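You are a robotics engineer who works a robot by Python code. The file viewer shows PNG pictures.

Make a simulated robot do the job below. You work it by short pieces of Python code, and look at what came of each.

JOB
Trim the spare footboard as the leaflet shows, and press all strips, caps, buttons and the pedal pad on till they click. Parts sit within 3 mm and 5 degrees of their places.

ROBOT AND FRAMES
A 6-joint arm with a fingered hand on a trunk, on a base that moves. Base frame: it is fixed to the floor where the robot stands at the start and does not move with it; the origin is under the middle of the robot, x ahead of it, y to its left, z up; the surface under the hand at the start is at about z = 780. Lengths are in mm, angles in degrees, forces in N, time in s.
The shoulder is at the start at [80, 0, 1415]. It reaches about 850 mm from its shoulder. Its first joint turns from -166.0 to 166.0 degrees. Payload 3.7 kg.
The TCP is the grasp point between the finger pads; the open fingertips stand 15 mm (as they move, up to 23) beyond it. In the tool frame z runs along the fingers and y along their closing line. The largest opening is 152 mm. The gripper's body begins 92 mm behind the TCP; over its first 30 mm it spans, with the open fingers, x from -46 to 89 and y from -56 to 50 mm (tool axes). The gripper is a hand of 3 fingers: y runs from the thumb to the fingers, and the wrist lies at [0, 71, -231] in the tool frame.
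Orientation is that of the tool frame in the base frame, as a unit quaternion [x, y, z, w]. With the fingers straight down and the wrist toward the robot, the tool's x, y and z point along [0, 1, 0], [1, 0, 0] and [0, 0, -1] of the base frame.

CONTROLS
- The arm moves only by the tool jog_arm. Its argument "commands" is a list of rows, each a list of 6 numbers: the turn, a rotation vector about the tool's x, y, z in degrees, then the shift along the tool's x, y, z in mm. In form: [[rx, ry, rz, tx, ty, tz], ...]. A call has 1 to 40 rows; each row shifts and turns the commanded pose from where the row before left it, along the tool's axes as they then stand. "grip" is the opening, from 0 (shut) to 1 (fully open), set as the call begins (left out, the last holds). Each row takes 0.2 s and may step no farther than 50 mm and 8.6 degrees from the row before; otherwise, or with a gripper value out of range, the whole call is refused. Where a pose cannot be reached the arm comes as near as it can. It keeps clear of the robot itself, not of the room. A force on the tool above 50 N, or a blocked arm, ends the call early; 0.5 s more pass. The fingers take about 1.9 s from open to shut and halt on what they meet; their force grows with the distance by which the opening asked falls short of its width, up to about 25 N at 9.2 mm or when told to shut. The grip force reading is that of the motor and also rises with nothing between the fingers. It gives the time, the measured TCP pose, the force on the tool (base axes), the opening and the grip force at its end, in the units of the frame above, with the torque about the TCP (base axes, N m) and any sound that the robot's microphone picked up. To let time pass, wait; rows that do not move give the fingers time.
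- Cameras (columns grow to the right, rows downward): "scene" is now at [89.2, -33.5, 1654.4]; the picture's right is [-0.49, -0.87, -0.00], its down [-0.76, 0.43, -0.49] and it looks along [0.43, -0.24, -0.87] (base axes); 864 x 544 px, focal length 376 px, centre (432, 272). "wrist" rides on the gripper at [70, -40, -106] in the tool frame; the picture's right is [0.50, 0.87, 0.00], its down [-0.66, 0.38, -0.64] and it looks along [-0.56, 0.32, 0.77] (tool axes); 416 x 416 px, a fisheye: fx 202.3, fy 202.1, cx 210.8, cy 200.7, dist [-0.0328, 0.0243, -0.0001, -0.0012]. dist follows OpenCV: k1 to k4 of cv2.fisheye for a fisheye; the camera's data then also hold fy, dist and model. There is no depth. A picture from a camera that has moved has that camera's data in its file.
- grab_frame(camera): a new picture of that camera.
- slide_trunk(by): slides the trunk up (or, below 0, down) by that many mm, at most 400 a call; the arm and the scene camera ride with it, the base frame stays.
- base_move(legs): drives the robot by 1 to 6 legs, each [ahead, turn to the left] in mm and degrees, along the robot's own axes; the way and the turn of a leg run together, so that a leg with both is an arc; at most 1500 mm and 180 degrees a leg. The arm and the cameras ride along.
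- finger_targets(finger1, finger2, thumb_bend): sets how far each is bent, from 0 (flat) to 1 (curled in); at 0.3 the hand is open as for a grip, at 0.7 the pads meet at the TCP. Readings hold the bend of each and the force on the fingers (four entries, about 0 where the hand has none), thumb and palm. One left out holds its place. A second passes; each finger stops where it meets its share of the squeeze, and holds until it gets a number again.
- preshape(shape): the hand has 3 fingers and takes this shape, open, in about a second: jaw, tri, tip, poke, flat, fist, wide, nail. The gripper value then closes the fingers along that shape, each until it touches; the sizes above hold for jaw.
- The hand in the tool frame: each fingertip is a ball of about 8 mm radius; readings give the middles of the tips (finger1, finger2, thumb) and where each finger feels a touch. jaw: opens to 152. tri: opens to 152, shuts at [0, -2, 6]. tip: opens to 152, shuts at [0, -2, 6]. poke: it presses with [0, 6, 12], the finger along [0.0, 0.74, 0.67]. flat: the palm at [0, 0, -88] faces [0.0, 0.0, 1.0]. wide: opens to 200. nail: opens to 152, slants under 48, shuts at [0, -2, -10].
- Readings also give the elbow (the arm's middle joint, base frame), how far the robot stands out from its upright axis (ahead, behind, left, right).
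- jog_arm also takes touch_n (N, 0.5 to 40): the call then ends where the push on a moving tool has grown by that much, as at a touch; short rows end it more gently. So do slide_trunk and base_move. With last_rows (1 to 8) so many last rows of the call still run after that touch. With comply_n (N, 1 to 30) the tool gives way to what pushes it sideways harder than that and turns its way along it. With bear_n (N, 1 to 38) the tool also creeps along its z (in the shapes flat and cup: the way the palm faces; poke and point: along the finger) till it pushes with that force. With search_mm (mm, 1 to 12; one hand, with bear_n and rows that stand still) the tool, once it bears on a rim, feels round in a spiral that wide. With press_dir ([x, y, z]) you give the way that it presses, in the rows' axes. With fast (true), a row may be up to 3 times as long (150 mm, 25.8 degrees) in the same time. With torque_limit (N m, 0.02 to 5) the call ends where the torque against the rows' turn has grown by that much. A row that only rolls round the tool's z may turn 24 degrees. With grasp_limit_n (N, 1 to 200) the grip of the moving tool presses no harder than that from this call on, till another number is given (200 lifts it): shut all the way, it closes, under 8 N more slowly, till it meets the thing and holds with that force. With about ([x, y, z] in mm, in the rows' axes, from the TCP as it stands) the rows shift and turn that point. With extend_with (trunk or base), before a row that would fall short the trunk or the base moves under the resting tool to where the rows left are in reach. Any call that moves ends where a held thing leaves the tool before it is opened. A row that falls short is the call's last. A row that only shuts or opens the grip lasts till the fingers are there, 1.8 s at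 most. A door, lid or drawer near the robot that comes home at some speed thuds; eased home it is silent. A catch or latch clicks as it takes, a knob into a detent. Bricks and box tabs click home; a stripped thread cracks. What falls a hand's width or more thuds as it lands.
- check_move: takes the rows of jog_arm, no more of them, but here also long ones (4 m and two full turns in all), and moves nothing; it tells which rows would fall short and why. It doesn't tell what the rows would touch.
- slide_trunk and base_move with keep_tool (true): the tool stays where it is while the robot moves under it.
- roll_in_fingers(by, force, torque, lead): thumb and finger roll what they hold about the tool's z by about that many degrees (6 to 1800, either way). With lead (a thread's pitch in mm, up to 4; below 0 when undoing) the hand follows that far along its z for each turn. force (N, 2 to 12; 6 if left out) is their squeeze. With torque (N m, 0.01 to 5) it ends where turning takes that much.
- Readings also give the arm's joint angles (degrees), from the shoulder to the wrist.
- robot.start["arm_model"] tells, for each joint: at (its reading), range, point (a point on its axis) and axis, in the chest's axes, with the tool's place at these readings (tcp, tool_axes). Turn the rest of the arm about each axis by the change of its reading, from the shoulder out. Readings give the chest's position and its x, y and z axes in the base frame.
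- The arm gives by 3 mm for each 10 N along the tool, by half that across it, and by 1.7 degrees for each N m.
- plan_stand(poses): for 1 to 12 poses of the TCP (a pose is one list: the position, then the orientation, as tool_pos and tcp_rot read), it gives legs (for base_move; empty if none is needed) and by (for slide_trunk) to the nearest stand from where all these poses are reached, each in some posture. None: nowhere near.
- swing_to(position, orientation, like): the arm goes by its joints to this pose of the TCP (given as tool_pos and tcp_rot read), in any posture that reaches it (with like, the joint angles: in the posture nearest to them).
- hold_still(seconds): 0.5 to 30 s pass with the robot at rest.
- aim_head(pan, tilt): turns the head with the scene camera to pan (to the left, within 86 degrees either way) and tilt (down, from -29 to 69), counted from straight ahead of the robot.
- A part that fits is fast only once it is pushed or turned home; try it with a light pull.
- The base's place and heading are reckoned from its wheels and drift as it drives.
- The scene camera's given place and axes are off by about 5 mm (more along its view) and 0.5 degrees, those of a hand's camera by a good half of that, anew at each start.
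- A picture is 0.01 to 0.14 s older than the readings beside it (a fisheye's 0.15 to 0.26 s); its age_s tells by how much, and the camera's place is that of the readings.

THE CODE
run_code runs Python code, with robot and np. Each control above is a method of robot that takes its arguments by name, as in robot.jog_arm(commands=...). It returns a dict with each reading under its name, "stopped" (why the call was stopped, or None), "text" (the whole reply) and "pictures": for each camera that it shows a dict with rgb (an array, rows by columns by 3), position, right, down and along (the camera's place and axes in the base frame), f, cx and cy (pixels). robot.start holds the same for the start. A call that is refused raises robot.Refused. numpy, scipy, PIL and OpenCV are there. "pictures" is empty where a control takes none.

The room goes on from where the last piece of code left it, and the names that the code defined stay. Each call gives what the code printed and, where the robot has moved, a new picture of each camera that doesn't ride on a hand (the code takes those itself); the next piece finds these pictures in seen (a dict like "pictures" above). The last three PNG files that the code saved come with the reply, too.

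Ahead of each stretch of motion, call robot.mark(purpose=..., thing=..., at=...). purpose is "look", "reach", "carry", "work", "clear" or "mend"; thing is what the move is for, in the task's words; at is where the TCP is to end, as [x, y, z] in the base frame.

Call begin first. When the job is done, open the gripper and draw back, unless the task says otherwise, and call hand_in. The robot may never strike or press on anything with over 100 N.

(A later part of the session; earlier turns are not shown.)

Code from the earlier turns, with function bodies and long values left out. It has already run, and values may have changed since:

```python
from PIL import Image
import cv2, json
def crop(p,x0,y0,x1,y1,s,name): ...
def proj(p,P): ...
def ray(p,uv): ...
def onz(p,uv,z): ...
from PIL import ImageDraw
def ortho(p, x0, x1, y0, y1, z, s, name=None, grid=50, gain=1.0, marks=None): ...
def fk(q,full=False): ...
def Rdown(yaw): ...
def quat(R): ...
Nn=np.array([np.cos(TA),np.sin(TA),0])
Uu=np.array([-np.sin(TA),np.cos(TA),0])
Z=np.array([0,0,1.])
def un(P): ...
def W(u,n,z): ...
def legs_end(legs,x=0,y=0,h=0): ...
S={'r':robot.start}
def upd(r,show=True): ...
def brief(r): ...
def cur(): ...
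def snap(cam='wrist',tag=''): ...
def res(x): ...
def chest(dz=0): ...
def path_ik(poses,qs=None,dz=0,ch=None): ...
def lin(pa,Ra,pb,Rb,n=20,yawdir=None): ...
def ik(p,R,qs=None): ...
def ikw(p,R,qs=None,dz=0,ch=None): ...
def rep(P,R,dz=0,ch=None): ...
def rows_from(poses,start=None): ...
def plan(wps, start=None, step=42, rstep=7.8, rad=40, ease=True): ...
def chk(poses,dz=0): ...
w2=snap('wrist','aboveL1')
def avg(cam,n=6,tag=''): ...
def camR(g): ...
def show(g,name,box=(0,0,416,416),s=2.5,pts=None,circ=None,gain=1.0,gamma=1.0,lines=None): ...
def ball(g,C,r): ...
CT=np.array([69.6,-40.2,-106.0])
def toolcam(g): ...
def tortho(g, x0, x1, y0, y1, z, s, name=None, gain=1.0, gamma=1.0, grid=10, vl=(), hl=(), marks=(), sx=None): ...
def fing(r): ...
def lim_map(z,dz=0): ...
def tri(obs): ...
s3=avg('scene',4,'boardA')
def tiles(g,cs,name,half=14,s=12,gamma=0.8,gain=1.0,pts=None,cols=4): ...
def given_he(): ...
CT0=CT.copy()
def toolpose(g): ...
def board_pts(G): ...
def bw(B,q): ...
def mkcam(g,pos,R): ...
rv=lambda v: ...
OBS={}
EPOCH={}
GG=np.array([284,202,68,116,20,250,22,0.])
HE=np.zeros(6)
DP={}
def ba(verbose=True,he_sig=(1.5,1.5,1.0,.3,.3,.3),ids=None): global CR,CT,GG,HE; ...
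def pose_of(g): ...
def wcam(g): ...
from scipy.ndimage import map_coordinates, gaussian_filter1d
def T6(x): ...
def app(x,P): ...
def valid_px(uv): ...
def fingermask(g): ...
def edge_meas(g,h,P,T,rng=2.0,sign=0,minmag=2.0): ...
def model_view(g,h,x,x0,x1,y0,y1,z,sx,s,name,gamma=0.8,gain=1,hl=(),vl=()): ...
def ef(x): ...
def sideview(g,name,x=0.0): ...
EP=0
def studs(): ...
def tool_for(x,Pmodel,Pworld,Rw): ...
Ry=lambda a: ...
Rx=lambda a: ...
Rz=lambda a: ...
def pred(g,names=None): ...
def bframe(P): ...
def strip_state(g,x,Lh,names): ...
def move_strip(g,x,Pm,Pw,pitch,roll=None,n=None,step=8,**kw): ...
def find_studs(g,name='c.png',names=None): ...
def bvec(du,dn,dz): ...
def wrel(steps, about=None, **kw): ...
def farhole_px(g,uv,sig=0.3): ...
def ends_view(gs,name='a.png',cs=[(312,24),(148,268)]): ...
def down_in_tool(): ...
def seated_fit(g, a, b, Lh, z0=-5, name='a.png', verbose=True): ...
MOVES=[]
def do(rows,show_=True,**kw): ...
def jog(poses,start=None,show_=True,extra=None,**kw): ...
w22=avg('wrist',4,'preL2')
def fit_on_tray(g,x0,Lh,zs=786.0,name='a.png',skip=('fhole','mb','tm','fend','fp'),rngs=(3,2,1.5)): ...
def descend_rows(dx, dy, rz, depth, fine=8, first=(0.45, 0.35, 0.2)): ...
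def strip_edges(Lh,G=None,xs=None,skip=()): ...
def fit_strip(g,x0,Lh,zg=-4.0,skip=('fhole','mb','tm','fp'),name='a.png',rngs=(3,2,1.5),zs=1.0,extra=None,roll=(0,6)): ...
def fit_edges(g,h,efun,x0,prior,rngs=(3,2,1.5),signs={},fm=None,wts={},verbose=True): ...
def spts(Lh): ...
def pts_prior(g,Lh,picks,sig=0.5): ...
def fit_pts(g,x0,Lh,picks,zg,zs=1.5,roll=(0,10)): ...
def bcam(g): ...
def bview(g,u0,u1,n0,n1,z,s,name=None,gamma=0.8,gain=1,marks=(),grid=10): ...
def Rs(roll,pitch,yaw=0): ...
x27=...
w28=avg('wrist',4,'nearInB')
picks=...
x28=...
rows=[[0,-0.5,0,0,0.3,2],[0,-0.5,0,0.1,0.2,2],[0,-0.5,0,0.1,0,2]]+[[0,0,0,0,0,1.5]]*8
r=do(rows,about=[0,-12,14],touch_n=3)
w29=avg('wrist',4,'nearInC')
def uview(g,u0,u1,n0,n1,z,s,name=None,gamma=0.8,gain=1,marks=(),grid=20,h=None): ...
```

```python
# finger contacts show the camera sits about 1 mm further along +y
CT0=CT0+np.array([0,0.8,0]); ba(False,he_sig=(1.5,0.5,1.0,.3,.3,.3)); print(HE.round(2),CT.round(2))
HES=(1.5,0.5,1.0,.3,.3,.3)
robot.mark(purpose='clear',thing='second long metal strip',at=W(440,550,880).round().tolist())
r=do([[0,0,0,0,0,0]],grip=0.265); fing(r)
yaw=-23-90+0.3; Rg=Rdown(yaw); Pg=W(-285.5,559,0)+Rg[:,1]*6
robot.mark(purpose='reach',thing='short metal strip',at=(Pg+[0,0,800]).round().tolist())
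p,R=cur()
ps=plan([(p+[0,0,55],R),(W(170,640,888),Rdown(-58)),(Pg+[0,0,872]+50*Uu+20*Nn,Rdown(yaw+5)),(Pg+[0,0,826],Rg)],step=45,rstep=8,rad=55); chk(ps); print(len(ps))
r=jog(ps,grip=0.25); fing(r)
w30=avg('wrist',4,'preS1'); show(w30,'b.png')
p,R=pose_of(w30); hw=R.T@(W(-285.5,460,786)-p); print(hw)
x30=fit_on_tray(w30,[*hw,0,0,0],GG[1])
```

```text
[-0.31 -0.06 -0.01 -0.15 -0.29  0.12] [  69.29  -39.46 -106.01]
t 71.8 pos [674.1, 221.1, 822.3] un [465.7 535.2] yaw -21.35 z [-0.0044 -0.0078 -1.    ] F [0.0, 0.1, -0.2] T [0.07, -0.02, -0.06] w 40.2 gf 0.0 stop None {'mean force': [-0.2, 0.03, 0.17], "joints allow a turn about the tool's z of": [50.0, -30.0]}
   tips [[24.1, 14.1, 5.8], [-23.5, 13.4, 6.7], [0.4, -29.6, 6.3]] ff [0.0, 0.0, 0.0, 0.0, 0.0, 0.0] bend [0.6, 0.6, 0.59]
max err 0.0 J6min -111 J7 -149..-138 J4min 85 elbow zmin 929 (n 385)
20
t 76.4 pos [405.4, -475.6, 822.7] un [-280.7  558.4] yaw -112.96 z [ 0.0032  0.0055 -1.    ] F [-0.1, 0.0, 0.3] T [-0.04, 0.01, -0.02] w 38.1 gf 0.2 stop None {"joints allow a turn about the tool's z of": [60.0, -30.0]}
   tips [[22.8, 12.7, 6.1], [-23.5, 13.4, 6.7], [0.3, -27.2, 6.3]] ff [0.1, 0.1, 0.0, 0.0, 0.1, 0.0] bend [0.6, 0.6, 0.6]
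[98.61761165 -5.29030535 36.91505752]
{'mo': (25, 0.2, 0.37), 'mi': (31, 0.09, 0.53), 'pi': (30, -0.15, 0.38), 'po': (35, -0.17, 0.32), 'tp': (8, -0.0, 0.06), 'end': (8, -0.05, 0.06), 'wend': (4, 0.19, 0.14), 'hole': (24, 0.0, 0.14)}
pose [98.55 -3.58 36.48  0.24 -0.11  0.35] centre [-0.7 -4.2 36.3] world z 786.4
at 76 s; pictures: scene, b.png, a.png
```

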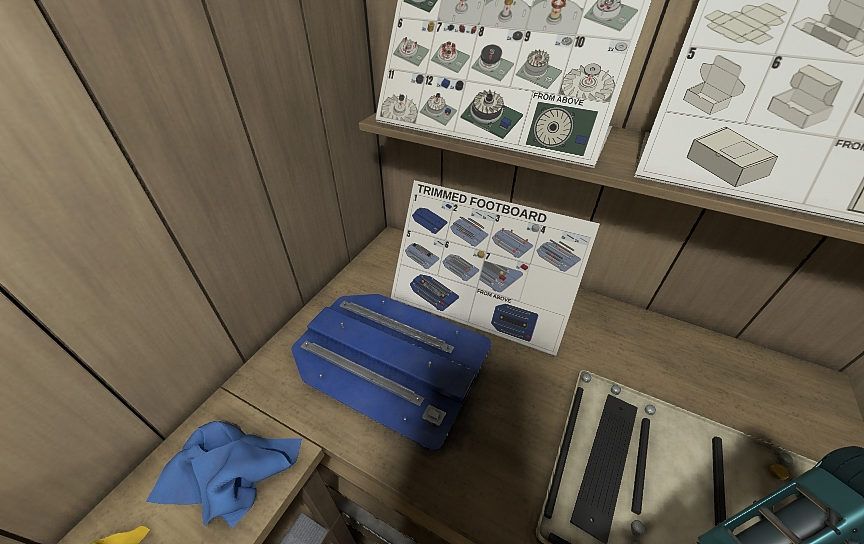

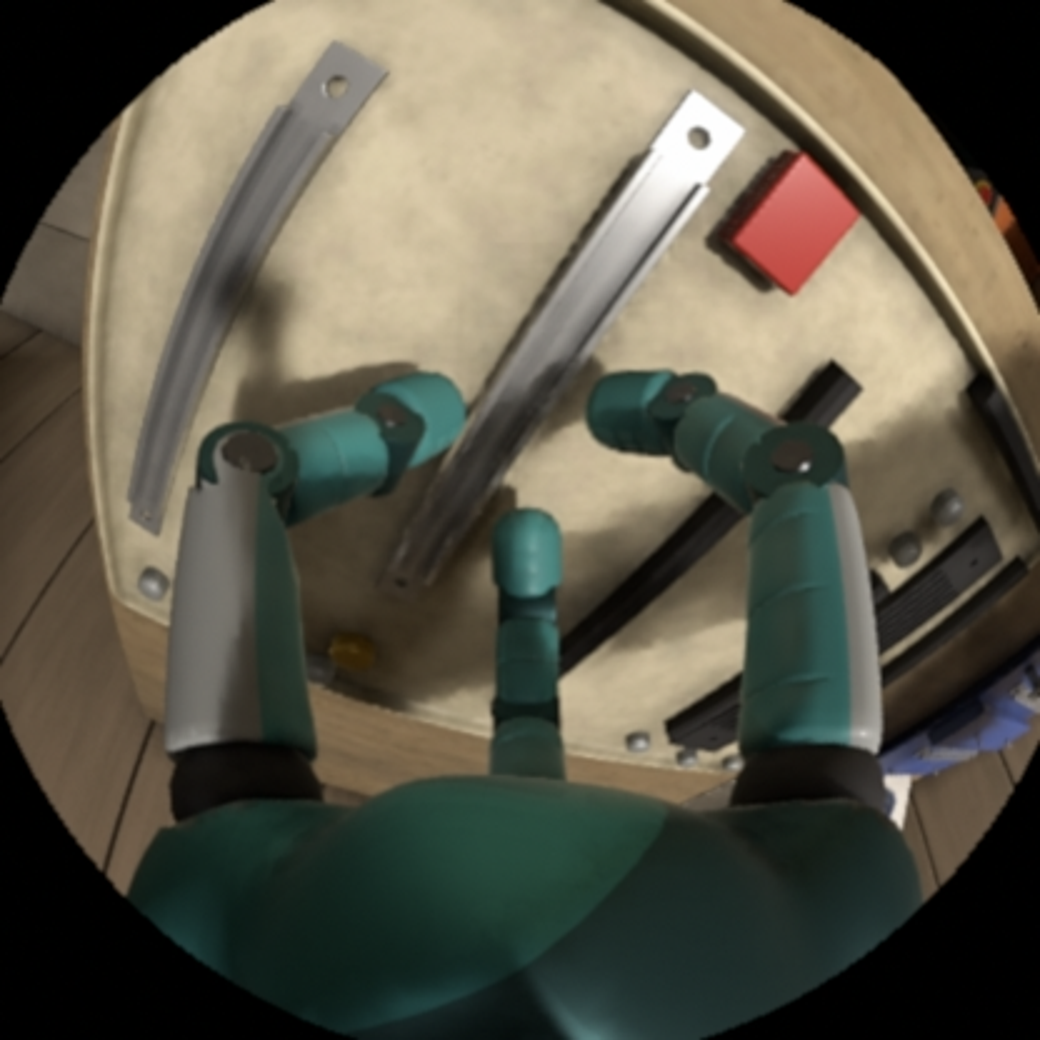

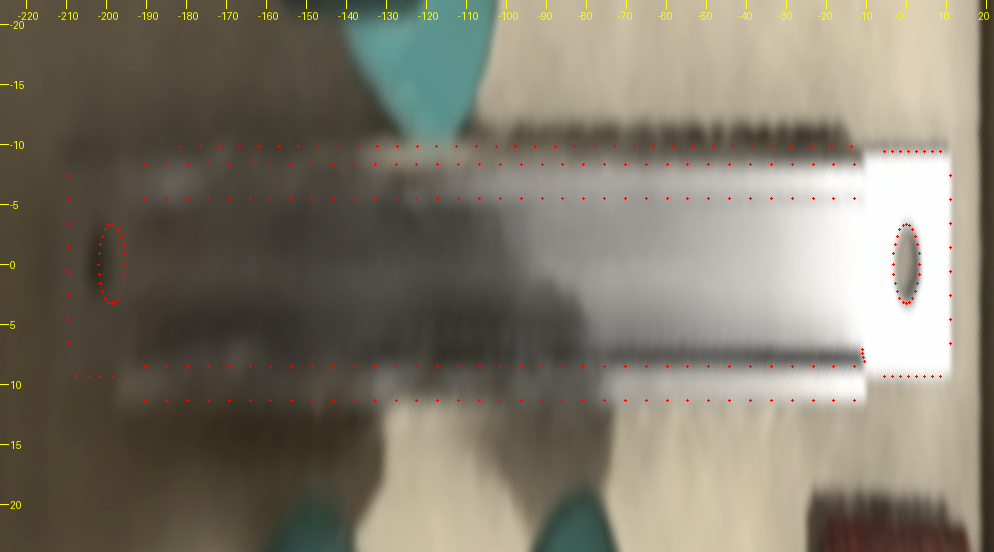

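```python
s4=avg('scene',3,'afterS1')
O=Image.new('RGB',(1350,900))
O.paste(uview(w30,-450,90,420,800,788,2.3,None,grid=20),(0,0)); O.save('a.png')
O=Image.new('RGB',(1350,560))
O.paste(Image.fromarray(s3['rgb'][360:544,640:864]).resize((672,552),Image.LANCZOS),(0,0))
O.paste(Image.fromarray(s4['rgb'][360:544,640:864]).resize((672,552),Image.LANCZOS),(676,0)); O.save('b.png')
print(np.round([np.r_[un(p_),p_[2]] for p_,R_ in ps],0))
print(MOVES[-1]['after']['text'])
```

```text
[[ 466.  535.  845.]
 [ 447.  542.  873.]
 [ 405.  557.  879.]
 [ 363.  571.  881.]
 [ 321.  586.  883.]
 [ 279.  601.  884.]
 [ 237.  616.  886.]
 [ 194.  630.  887.]
 [ 149.  634.  887.]
 [ 105.  630.  885.]
 [  60.  623.  884.]
 [  16.  617.  882.]
 [ -28.  610.  880.]
 [ -72.  603.  878.]
 [-117.  596.  877.]
 [-161.  589.  875.]
 [-205.  582.  871.]
 [-246.  572.  856.]
 [-268.  563.  836.]
 [-280.  559.  826.]]
time: 76.4
tool_pos: [405.4, -475.6, 822.7]
tcp_rot: [0.199, 0.98, 0.003, 0.001]
wrist_force: [-0.1, 0.0, 0.3]
torque: [-0.04, 0.01, -0.02]
gripper_width: 38.1
grip_force: 0.2
shape: tip
bend: [0.6, 0.6, 0.6]
finger forces: [0.1, 0.1, 0.0, 0.0, 0.1, 0.0]
fingertips: [[22.8, 12.7, 6.1], [-23.5, 13.4, 6.7], [0.3, -27.2, 6.3]]
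joint angles: [39.8, 34.9, 0.0, 84.1, -29.3, -90.6, -138.1]
elbow: [324.5, -192.7, 957.3]
joints allow a turn about the tool's z of: [60.0, -30.0]
trunk travel left (down, up): [-578.0, 262.0]
robot x, y, heading: [148.6, 39.7, -23.6]
stands out: [506.0, 268.0, 304.0, 442.0]
chest position: [146.1, 38.4, 1217.3]
chest axes: [[0.9185, -0.3955, -0.0002], [0.3955, 0.9185, 0.0], [0.0001, -0.0001, 1.0]]
head pan, tilt: [27.9, 42.0]
at 76 s; pictures: a.png, b.png
```

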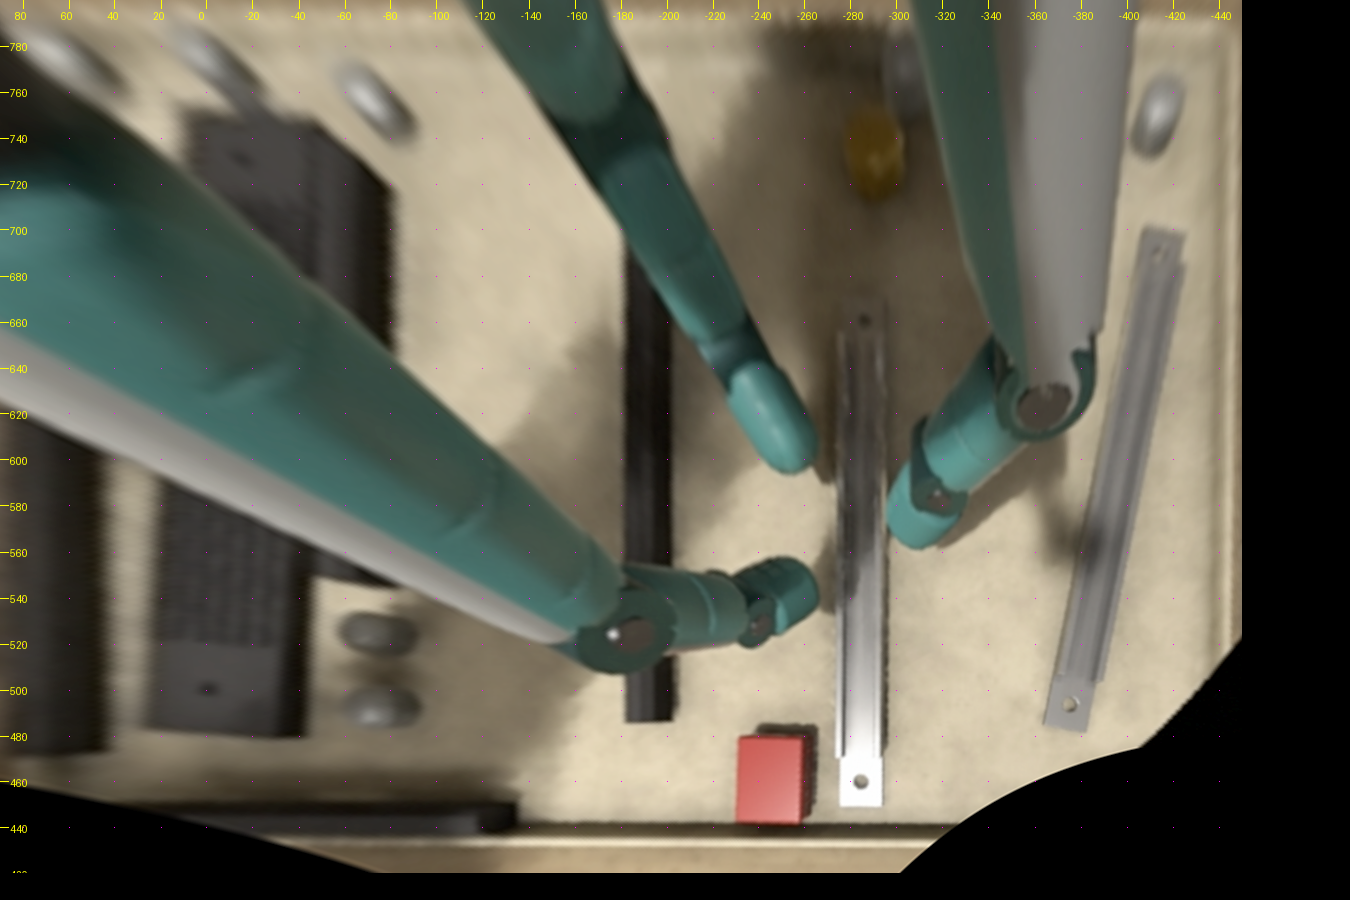

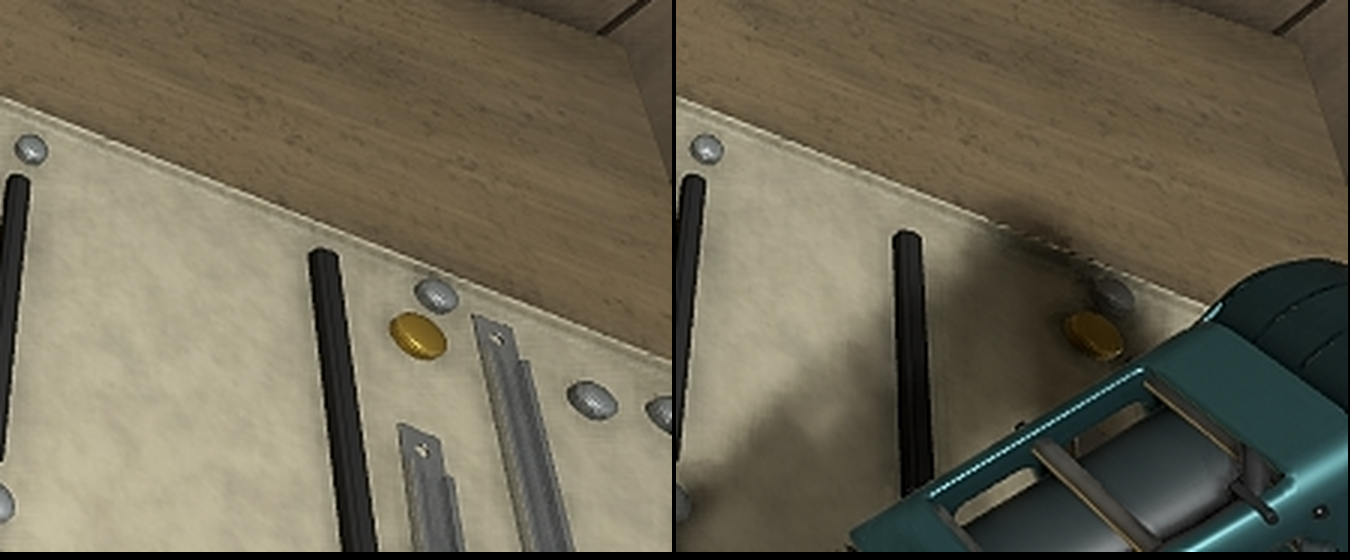

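```python
robot.mark(purpose='reach',thing='short metal strip',at=[405,-474,800])
r=do(descend_rows(1.3,1.5,0.3,31,12),touch_n=2.5); fing(r)
r=do([[0,0,0,0,0,0]]*4,grip=0,grasp_limit_n=7); fing(r)
w31=avg('wrist',2,'closedS1')
if r['grip_force']>4 and r['gripper_width']>15:
    robot.mark(purpose='carry',thing='short metal strip',at=W(427,720,823).round().tolist())
    r=do([[0,0,0,0,0,-4],[0,0,0,0,0,-8],[0,0,0,0,0,-10],[0,0,0,0,0,-10],[0,0,0,0,0,-8]]); fing(r)
w32=avg('wrist',3,'liftS1')
tortho(w31,-130,130,-40,30,14,8,'a.png',sx=5,hl=(-16.4,-7,2.4),gamma=0.8)
tortho(w32,-130,130,-40,30,14,8,'b.png',sx=5,hl=(-16.4,-7,2.4),gamma=0.8)
```

```text
t 78.6 pos [403.9, -472.2, 799.0] un [-278.1  555.7] yaw -112.84 z [ 4.e-04  2.e-03 -1.e+00] F [0.3, -0.2, 0.7] T [0.02, 0.01, 0.01] w 38.4 gf 0.1 stop stopped in row 8: the force on the tool changed by as much as was asked; the commanded pose now lies on the row's line, as far along as the tool got {'touch': [None, None, [-0.8, -29.5, 14.7]], "joints allow a turn about the tool's z of": [60.0, -30.0], 'stopped in row 8': "the force on the tool changed by as much as was asked; the commanded pose now lies on the row's line, as far along as the tool got"}
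   tips [[22.8, 12.7, 6.1], [-23.1, 13.9, 6.1], [0.3, -27.2, 6.3]] ff [0.1, 0.0, 0.1, 0.0, 0.3, 0.1] bend [0.6, 0.6, 0.6]
t 79.9 pos [402.6, -471.1, 799.6] un [-277.6  554. ] yaw -112.84 z [-0.0016  0.0024 -1.    ] F [-0.8, 1.1, 4.1] T [0.04, 0.02, 0.01] w 24.7 gf 5.1 stop None {'mean force': [0.17, 0.32, 1.77], 'touch': [[12.5, 3.5, 11.7], None, [-0.1, -17.4, 8.1]], "joints allow a turn about the tool's z of": [60.0, -30.0]}
   tips [[13.9, 8.2, 6.8], [-19.9, 10.9, 5.1], [-0.6, -24.6, 7.0]] ff [4.6, 0.1, 0.0, 0.0, 2.2, 0.1] bend [0.66, 0.62, 0.62]
t 81.2 pos [402.9, -471.8, 841.1] un [-278.1  554.6] yaw -112.84 z [ 4.e-04  2.e-03 -1.e+00] F [0.2, -0.2, 0.4] T [-0.02, -0.01, -0.01] w 23.4 gf 6.8 stop None {'touch': [[10.0, 1.3, 12.8], [-11.8, 1.9, 11.3], [-0.1, -16.3, 7.7]], "joints allow a turn about the tool's z of": [50.0, -30.0]}
   tips [[9.8, 6.0, 5.4], [-12.3, 6.5, 2.9], [0.1, -23.5, 5.4]] ff [6.2, 3.2, 0.0, 0.0, 8.9, 0.1] bend [0.69, 0.68, 0.63]
at 81 s; pictures: scene, a.png, b.png
```

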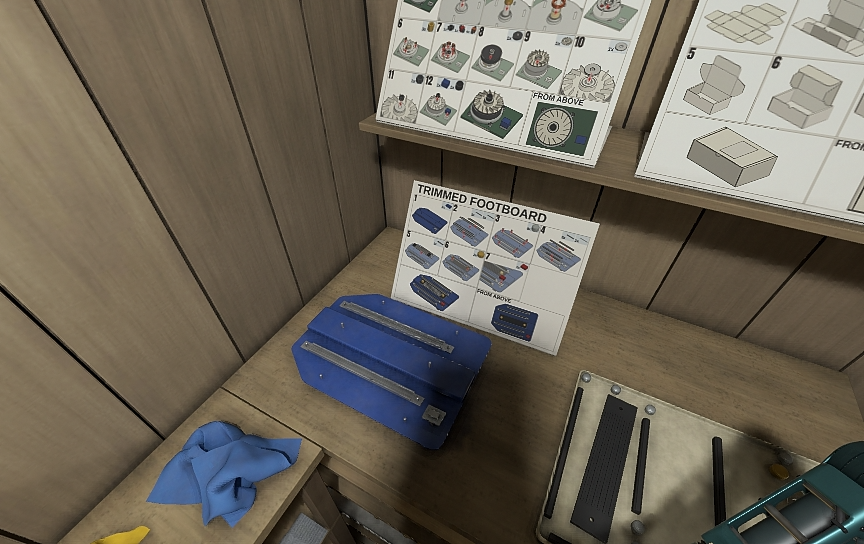

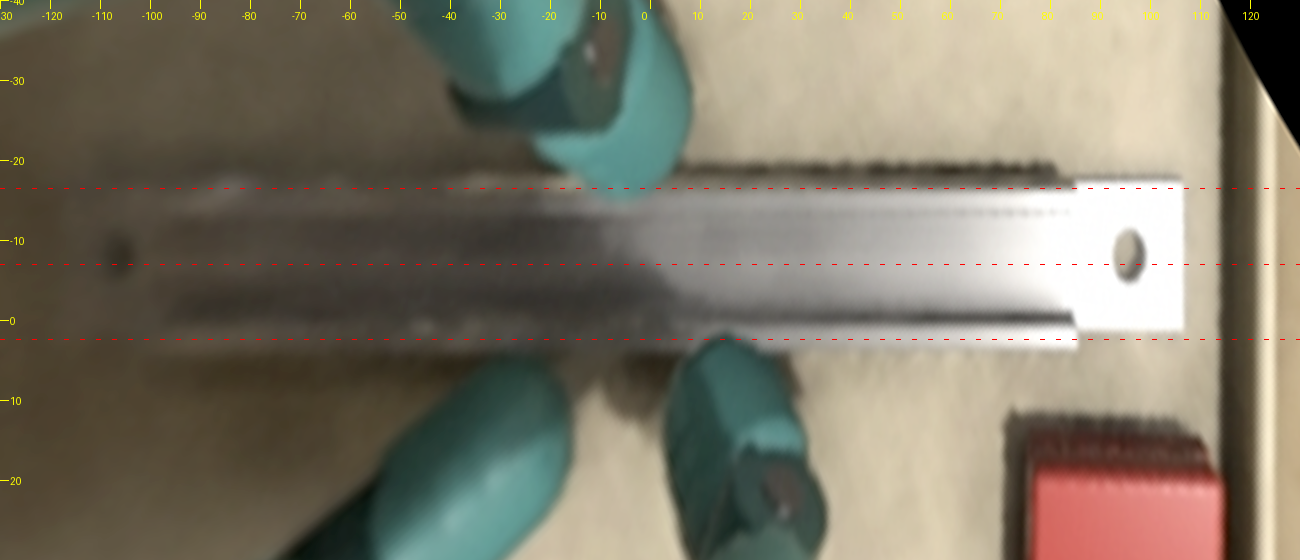

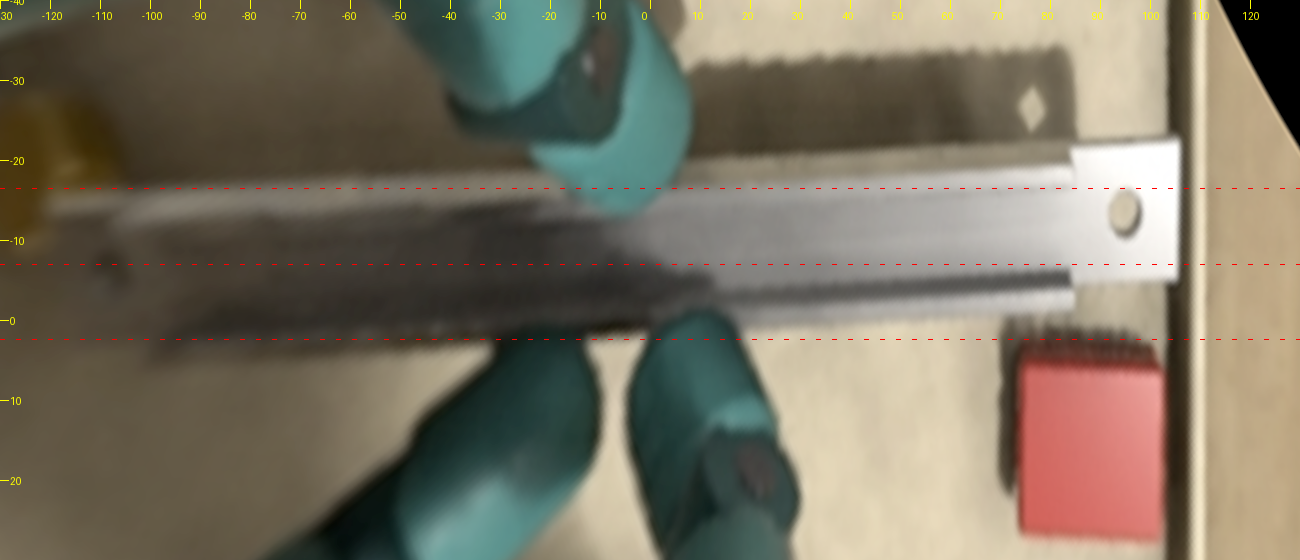

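```python
SK=('fhole','mb','tm','fp','mi')
x32=fit_strip(w32,[95,-13.4,14.5,10,-0.5,-2],GG[1],zg=14.3,zs=1,roll=(10,4),rngs=(2.5,1.5,1.2),skip=SK+('fend',),name='b.png')
ST=studs()
pT,RT=tool_for(x32,[-GG[1],0,0],ST['FOL']+[0,0,15],Rs(x32[3],2.5)); print(un(pT),pT)
ps=plan([(W(-230,590,872),Rdown(-106)),(W(170,660,886),Rdown(-58)),(pT+[0,0,36]-25*Uu-12*Nn,RT),(pT,RT)],step=36,rstep=7,rad=60); chk(ps); print(len(ps), rep(pT-[0,0,26],RT))
r=jog(ps); fing(r)
w33=avg('wrist',4,'farOutA')
x33=fit_strip(w33,x32,GG[1],zg=14.3,zs=1,roll=(10,3),rngs=(3,1.5,1.2),skip=SK)
find_studs(w33); show(w33,'b.png',gamma=0.8)
```

```text
{'mo': (29, -0.04, 0.19), 'pi': (26, 0.22, 0.38), 'po': (27, -0.27, 0.32), 'tp': (8, 0.09, 0.19), 'end': (8, -0.07, 0.05), 'wend': (4, 0.06, 0.05), 'hole': (24, 0.2, 0.17)}
strip pose [ 94.97 -13.26  14.54  13.08  -0.27  -2.16] near hole [ 95.  -13.3  14.5] far hole [-103.5   -5.8   13.6] at fingers [ 0.  -9.7 14.1]
[423.44153143 720.06420741] [828.02623694 110.30749875 847.50693768]
max err 0.0 J6min -109 J7 -148..-140 J4min 45 elbow zmin 935 (n 393)
23 [-38, 56, 40, -29, -67, -137] e0.0 elb [277, 440] z1057
t 86.3 pos [831.2, 107.8, 851.0] un [422.4 724. ] yaw -25.42 z [-0.021  -0.0417 -0.9989] F [0.5, 0.3, -0.4] T [-0.04, 0.03, -0.02] w 22.1 gf 6.6 stop None {'touch': [[10.2, 0.7, 14.1], [-11.6, 0.8, 12.5], [-0.5, -16.8, 8.0]], "joints allow a turn about the tool's z of": [20.0, -20.0]}
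   tips [[9.8, 6.0, 5.4], [-12.3, 7.2, 4.2], [0.1, -23.5, 5.4]] ff [5.1, 3.4, 0.1, 0.1, 8.1, 0.1] bend [0.69, 0.68, 0.63]
{'mo': (27, 0.07, 0.23), 'pi': (26, 0.07, 0.2), 'po': (26, -0.18, 0.37), 'tp': (8, 0.0, 0.06), 'end': (8, -0.06, 0.04), 'fend': (8, -0.04, 0.11), 'wend': (4, 0.15, 0.18), 'hole': (24, -0.06, 0.15)}
strip pose [ 95.09 -12.88  16.7   14.76  -1.7   -1.84] near hole [ 95.1 -12.9  16.7] far hole [-103.3   -6.5   10.8] at fingers [ 0.  -9.8 13.9]
{'FOL': [161.2, 237.1], 'FOR': [264.2, 55.1], 'FIL': [176.9, 279.5], 'FIR': [314.7, 92.3], 'CL': [236.8, 288.9], 'CR': [370.4, 155.7], 'NIL': [252.7, 294.7], 'NIR': [386.6, 169.7], 'NOR': [398.3, 186.4]}
at 86 s; pictures: scene, a.png, c.png, b.png
```

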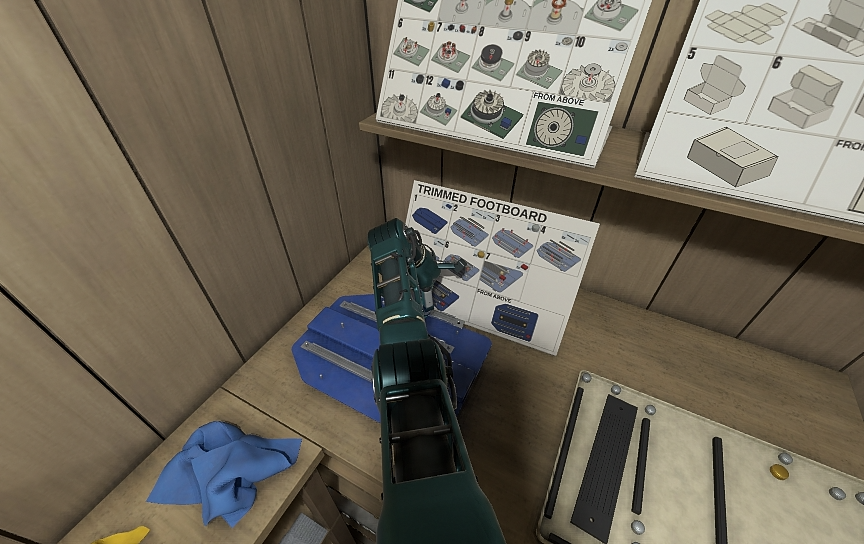

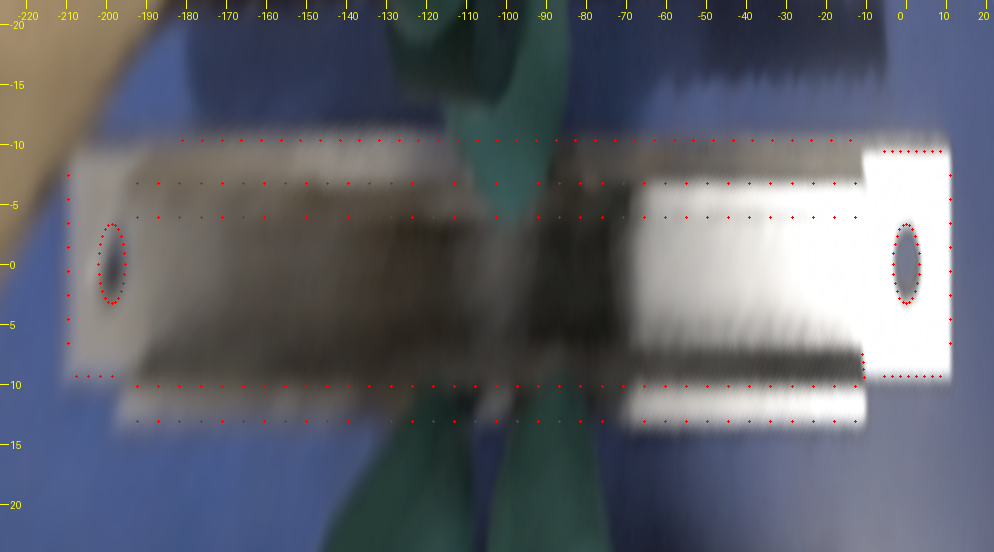

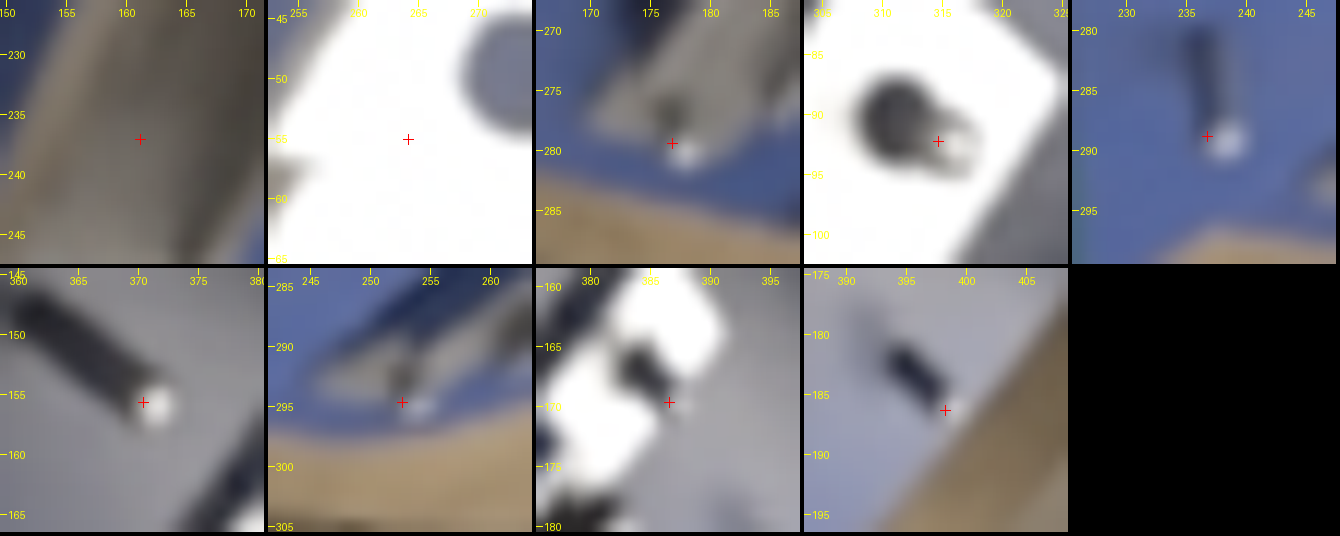

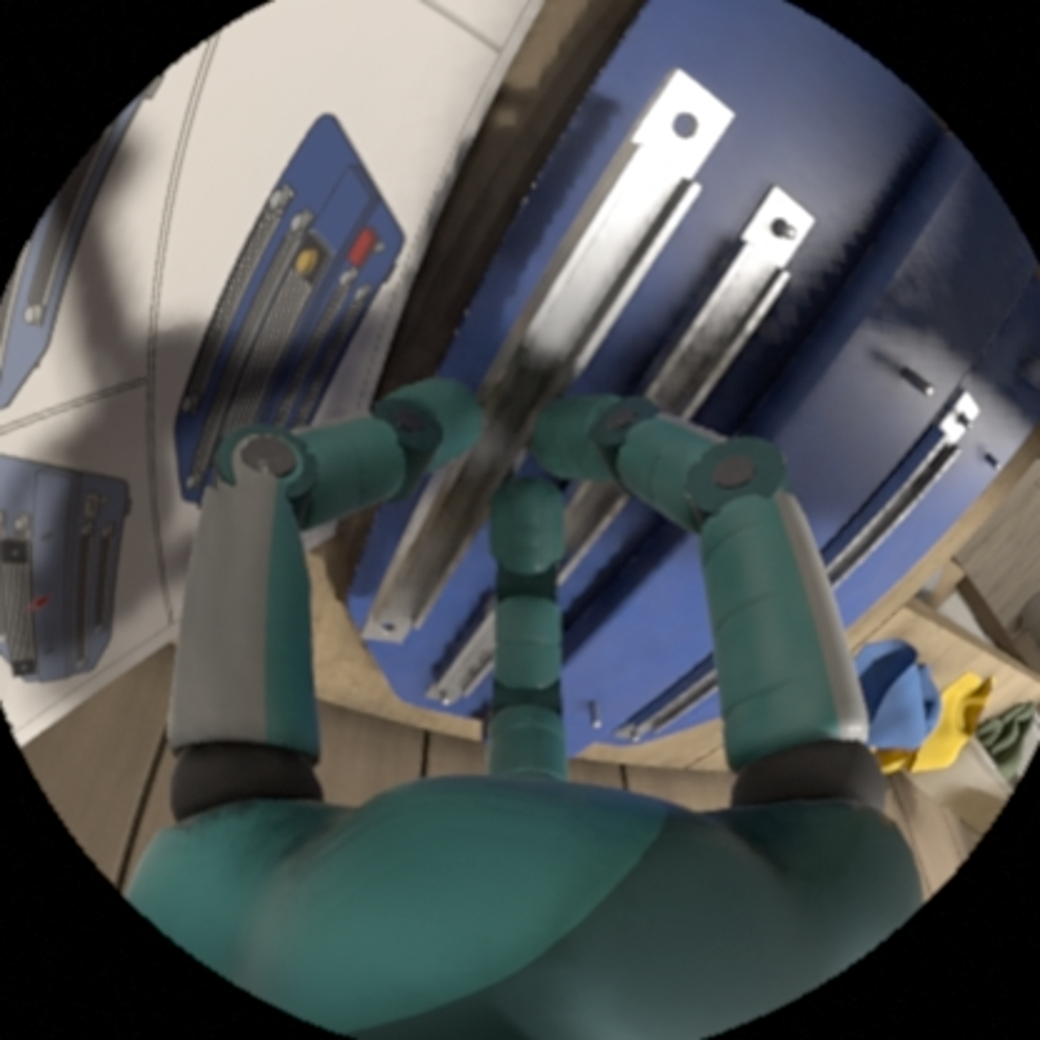

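```python
def addobs(g,d,sig=0.5,verbose=False):
    OBS[g['id']]={k:(v[0],v[1],v[2] if len(v)>2 else sig) for k,v in d.items()}; EPOCH[g['id']]=EP
    ba(verbose,he_sig=HES)
    h=wcam(g); ST=studs(); print('res',{k:(proj(h,ST[k])-np.array(v[:2])).round(1).tolist() for k,v in d.items()},'DP',DP[g['id']].round(2))
addobs(w33,dict(FIL=(177.4,279.7),FIR=(315.2,92.4,.4),CL=(237.7,288.8),CR=(371.0,155.5),NIL=(253.5,294.4),NIR=(386.8,169.5),NOR=(398.4,186.0)))
x33=fit_strip(w33,x33,GG[1],zg=14.0,zs=1,roll=(13,3),rngs=(1.5,1.2),skip=SK,name=None)
strip_state(w33,x33,GG[1],('FOR','FOL'))
ST=studs()
r=move_strip(w33,x33,[-GG[1],0,0],ST['FOL']+[0,0,8.5],2.5,roll=12,step=5); fing(r)
w34=avg('wrist',4,'farOutB')
x34=fit_strip(w34,x33,GG[1],zg=14.0,zs=1,roll=(14,3),rngs=(2,1.5,1.2),skip=SK)
find_studs(w34)
```

```text
res {'FIL': [0.1, -0.2], 'FIR': [0.0, -0.1], 'CL': [-0.2, -0.0], 'CR': [-0.2, 0.1], 'NIL': [-0.2, 0.2], 'NIR': [0.1, 0.0], 'NOR': [0.1, 0.1]} DP [ 0.51  0.01  0.02 -0.    0.04 -0.07]
{'mo': (28, 0.05, 0.31), 'pi': (25, 0.04, 0.24), 'po': (26, -0.16, 0.35), 'tp': (8, -0.02, 0.0), 'end': (8, -0.07, 0.04), 'fend': (8, -0.03, 0.12), 'wend': (4, 0.13, 0.18), 'hole': (24, -0.06, 0.15)}
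strip pose [ 95.15 -12.86  16.66  14.81  -1.69  -1.81] near hole [ 95.1 -12.9  16.7] far hole [-103.1   -6.6   10.8] at fingers [ 0.  -9.9 13.9]
near hole - stud (u,n,z) [-1.07  2.59 24.88]  far hole - stud [-1.12  5.05 21.51]
world roll,pitch,yaw [14.58  0.97  0.71]
t 87.6 pos [831.8, 111.1, 839.6] un [425.6 723.2] yaw -24.52 z [-0.0678 -0.046  -0.9966] F [0.8, 0.3, -0.5] T [0.01, -0.02, 0.03] w 22.2 gf 7.3 stop None {'touch': [[10.1, -0.4, 14.2], [-12.9, 1.1, 12.7], [-0.6, -16.1, 8.2]], "joints allow a turn about the tool's z of": [10.0, -20.0]}
   tips [[9.8, 6.0, 5.4], [-12.3, 6.5, 2.7], [0.1, -23.5, 5.4]] ff [5.2, 3.5, 0.1, 0.0, 8.3, 0.0] bend [0.69, 0.68, 0.63]
{'mo': (28, 0.05, 0.32), 'pi': (27, 0.07, 0.29), 'po': (27, -0.18, 0.27), 'tp': (8, -0.04, 0.04), 'end': (8, -0.16, 0.06), 'fend': (8, 0.03, 0.12), 'wend': (4, 0.13, 0.28), 'hole': (24, -0.05, 0.13)}
strip pose [ 94.99 -13.    18.91  13.78  -3.08  -1.9 ] near hole [ 95.  -13.   18.9] far hole [-103.1   -6.4    8.3] at fingers [ 0.  -9.8 13.8]
{'FOL': [157.0, 244.3], 'FOR': [269.8, 50.8], 'FIL': [173.5, 286.3], 'FIR': [320.5, 91.5], 'CL': [236.3, 294.5], 'CR': [374.9, 157.3], 'NIL': [251.0, 298.5], 'NIR': [387.3, 170.5], 'NOR': [397.6, 186.7]}
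at 88 s; pictures: scene, a.png, c.png
```

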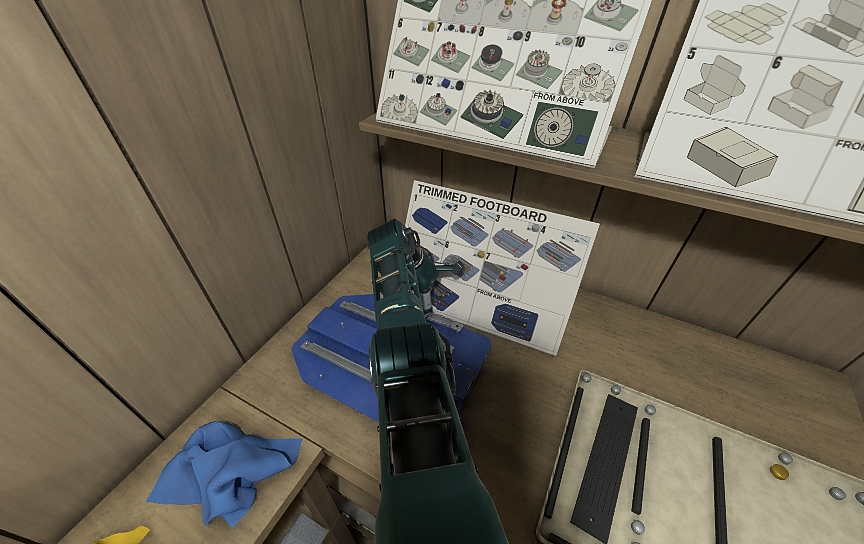

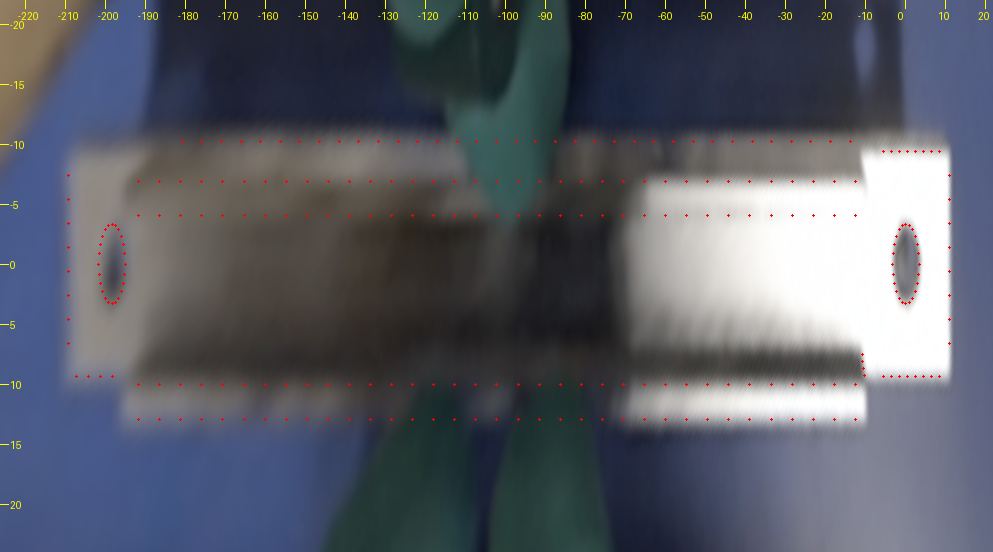

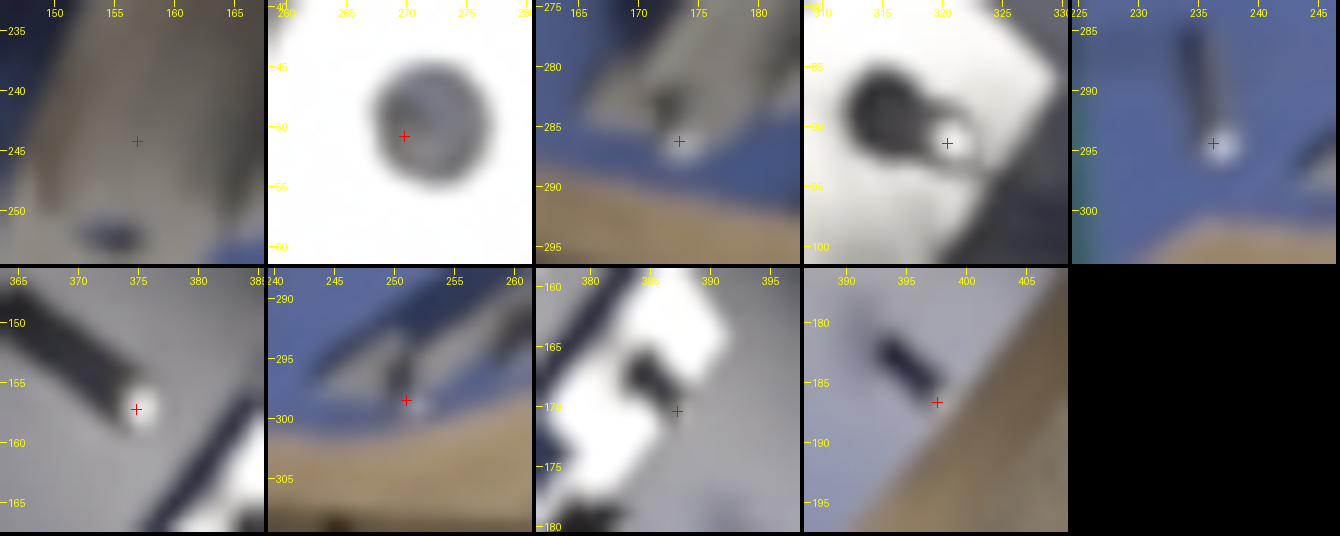

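```python
addobs(w34,dict(FIL=(173.4,286.1),FIR=(320.2,91.0,.4),CL=(236.4,294.1),CR=(374.5,156.7),NIL=(251.2,298.3),NIR=(387.2,170.0,.7),NOR=(397.5,186.2)))
x34=fit_strip(w34,x34,GG[1],zg=14.0,zs=1,roll=(14,3),rngs=(1.5,1.2),skip=SK,name=None)
strip_state(w34,x34,GG[1],('FOR','FOL')); print(S['r']['joint angles'])
```

```text
res {'FIL': [0.1, -0.0], 'FIR': [-0.0, 0.0], 'CL': [-0.1, 0.1], 'CR': [0.2, 0.1], 'NIL': [-0.1, -0.0], 'NIR': [-0.0, 0.0], 'NOR': [-0.0, 0.0]} DP [-0.05  0.2   0.26 -0.01  0.03 -0.03]
{'mo': (28, 0.06, 0.32), 'pi': (27, 0.07, 0.27), 'po': (27, -0.18, 0.27), 'tp': (8, -0.03, 0.04), 'end': (8, -0.16, 0.06), 'fend': (8, 0.03, 0.12), 'wend': (4, 0.14, 0.28), 'hole': (24, -0.05, 0.12)}
strip pose [ 95.04 -12.99  18.87  13.71  -3.06  -1.9 ] near hole [ 95.  -13.   18.9] far hole [-103.1   -6.4    8.3] at fingers [ 0.  -9.8 13.8]
near hole - stud (u,n,z) [ 2.21  2.23 13.22]  far hole - stud [ 2.18  0.92 10.2 ]
world roll,pitch,yaw [11.1   0.87 -0.38]
[-37.6, 61.3, 0.0, 33.9, -27.1, -68.4, -138.6]
at 88 s; pictures: none, as the robot has not moved
```

```python
r=wrel([(-1.5,-1.1,-0.8,-0.25),(-1.0,-0.7,-1.5,-0.13),(0,0,-1.7)]); fing(r)
w35=avg('wrist',4,'farOutC')
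x35=fit_strip(w35,x34,GG[1],zg=14.0,zs=1,roll=(14,3),rngs=(2,1.5,1.2),skip=SK)
find_studs(w35)
def auto_obs(g,ref,names=None,half=6,minq=0.8):
    # carry the stud picks of a nearby picture over by template matching
    out={}; pr=pred(g); pr0=pred(ref); A=cv2.cvtColor(ref['rgb'],cv2.COLOR_RGB2GRAY).astype(np.float32); B=cv2.cvtColor(g['rgb'],cv2.COLOR_RGB2GRAY).astype(np.float32)
    for k,v in OBS[ref['id']].items():
        if names and k not in names: continue
        c=pr[k]+np.array(v[:2])-pr0[k]
        if not valid_px(c): continue
        up=8; gx=np.arange(-3.5,3.6,0.5); T=map_coordinates(A,np.meshgrid(v[1]+gx,v[0]+gx,indexing='ij'),order=3); T=T-T.mean(); best=(-2,None)
        for dx in np.arange(-3.5,3.6,0.25):
            for dy in np.arange(-3.5,3.6,0.25):
                Q=map_coordinates(B,np.meshgrid(c[1]+dy+gx,c[0]+dx+gx,indexing='ij'),order=1); Q=Q-Q.mean()
                s=(T*Q).sum()/np.sqrt((T*T).sum()*(Q*Q).sum()+1e-9)
                if s>best[0]: best=(s,c+[dx,dy])
        if best[0]>minq: out[k]=(round(best[1][0],2),round(best[1][1],2),max(v[2],0.5))
    return out
d=auto_obs(w35,w34); print(d); addobs(w35,d)
strip_state(w35,x35,GG[1],('FOR','FOL'))
```

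```text
t 88.7 pos [829.4, 109.3, 834.1] un [423.  721.7] yaw -25.03 z [-0.0691 -0.0441 -0.9966] F [-0.7, 1.2, -0.4] T [0.01, -0.01, 0.01] w 21.9 gf 6.9 stop None {'touch': [[10.2, 0.4, 13.7], [-12.6, 0.8, 12.1], [0.3, -17.1, 7.7]], "joints allow a turn about the tool's z of": [10.0, -20.0]}
   tips [[9.8, 6.0, 5.4], [-12.3, 6.5, 2.7], [0.1, -23.5, 5.4]] ff [4.9, 3.8, 0.0, 0.0, 8.3, 0.1] bend [0.69, 0.68, 0.63]
{'mo': (29, 0.07, 0.34), 'pi': (28, 0.06, 0.22), 'po': (25, -0.19, 0.36), 'tp': (8, -0.04, 0.0), 'end': (8, -0.15, 0.08), 'fend': (8, 0.02, 0.09), 'wend': (4, 0.16, 0.23), 'hole': (24, -0.17, 0.15)}
strip pose [ 95.04 -13.19  18.67  13.95  -2.92  -2.01] near hole [ 95.  -13.2  18.7] far hole [-103.1   -6.2    8.6] at fingers [ 0.  -9.9 13.8]
{'FOL': [154.9, 249.8], 'FOR': [267.5, 51.2], 'FIL': [172.8, 290.4], 'FIR': [320.8, 93.0], 'CL': [235.8, 298.7], 'CR': [376.9, 160.6], 'NIL': [251.2, 301.6], 'NIR': [389.2, 172.7], 'NOR': [399.5, 188.7]}
{'FIL': (np.float64(172.89), np.float64(290.17), 0.5), 'FIR': (np.float64(321.29), np.float64(92.99), 0.5), 'CL': (np.float64(235.92), np.float64(298.6), 0.5), 'CR': (np.float64(377.22), np.float64(160.51), 0.5), 'NIL': (np.float64(251.31), np.float64(301.36), 0.5), 'NIR': (np.float64(389.23), np.float64(172.71), 0.7), 'NOR': (np.float64(399.49), np.float64(188.41), 0.5)}
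res {'FIL': [0.0, 0.1], 'FIR': [-0.2, -0.1], 'CL': [0.1, -0.1], 'CR': [-0.1, -0.0], 'NIL': [-0.0, 0.1], 'NIR': [0.1, -0.1], 'NOR': [0.1, 0.2]} DP [0.23 0.12 0.   0.04 0.02 0.01]
near hole - stud (u,n,z) [-0.36  0.29  7.27]  far hole - stud [-0.39  0.12  3.93]
world roll,pitch,yaw [11.27  0.97 -0.05]
at 89 s; pictures: scene, a.png, c.png
```

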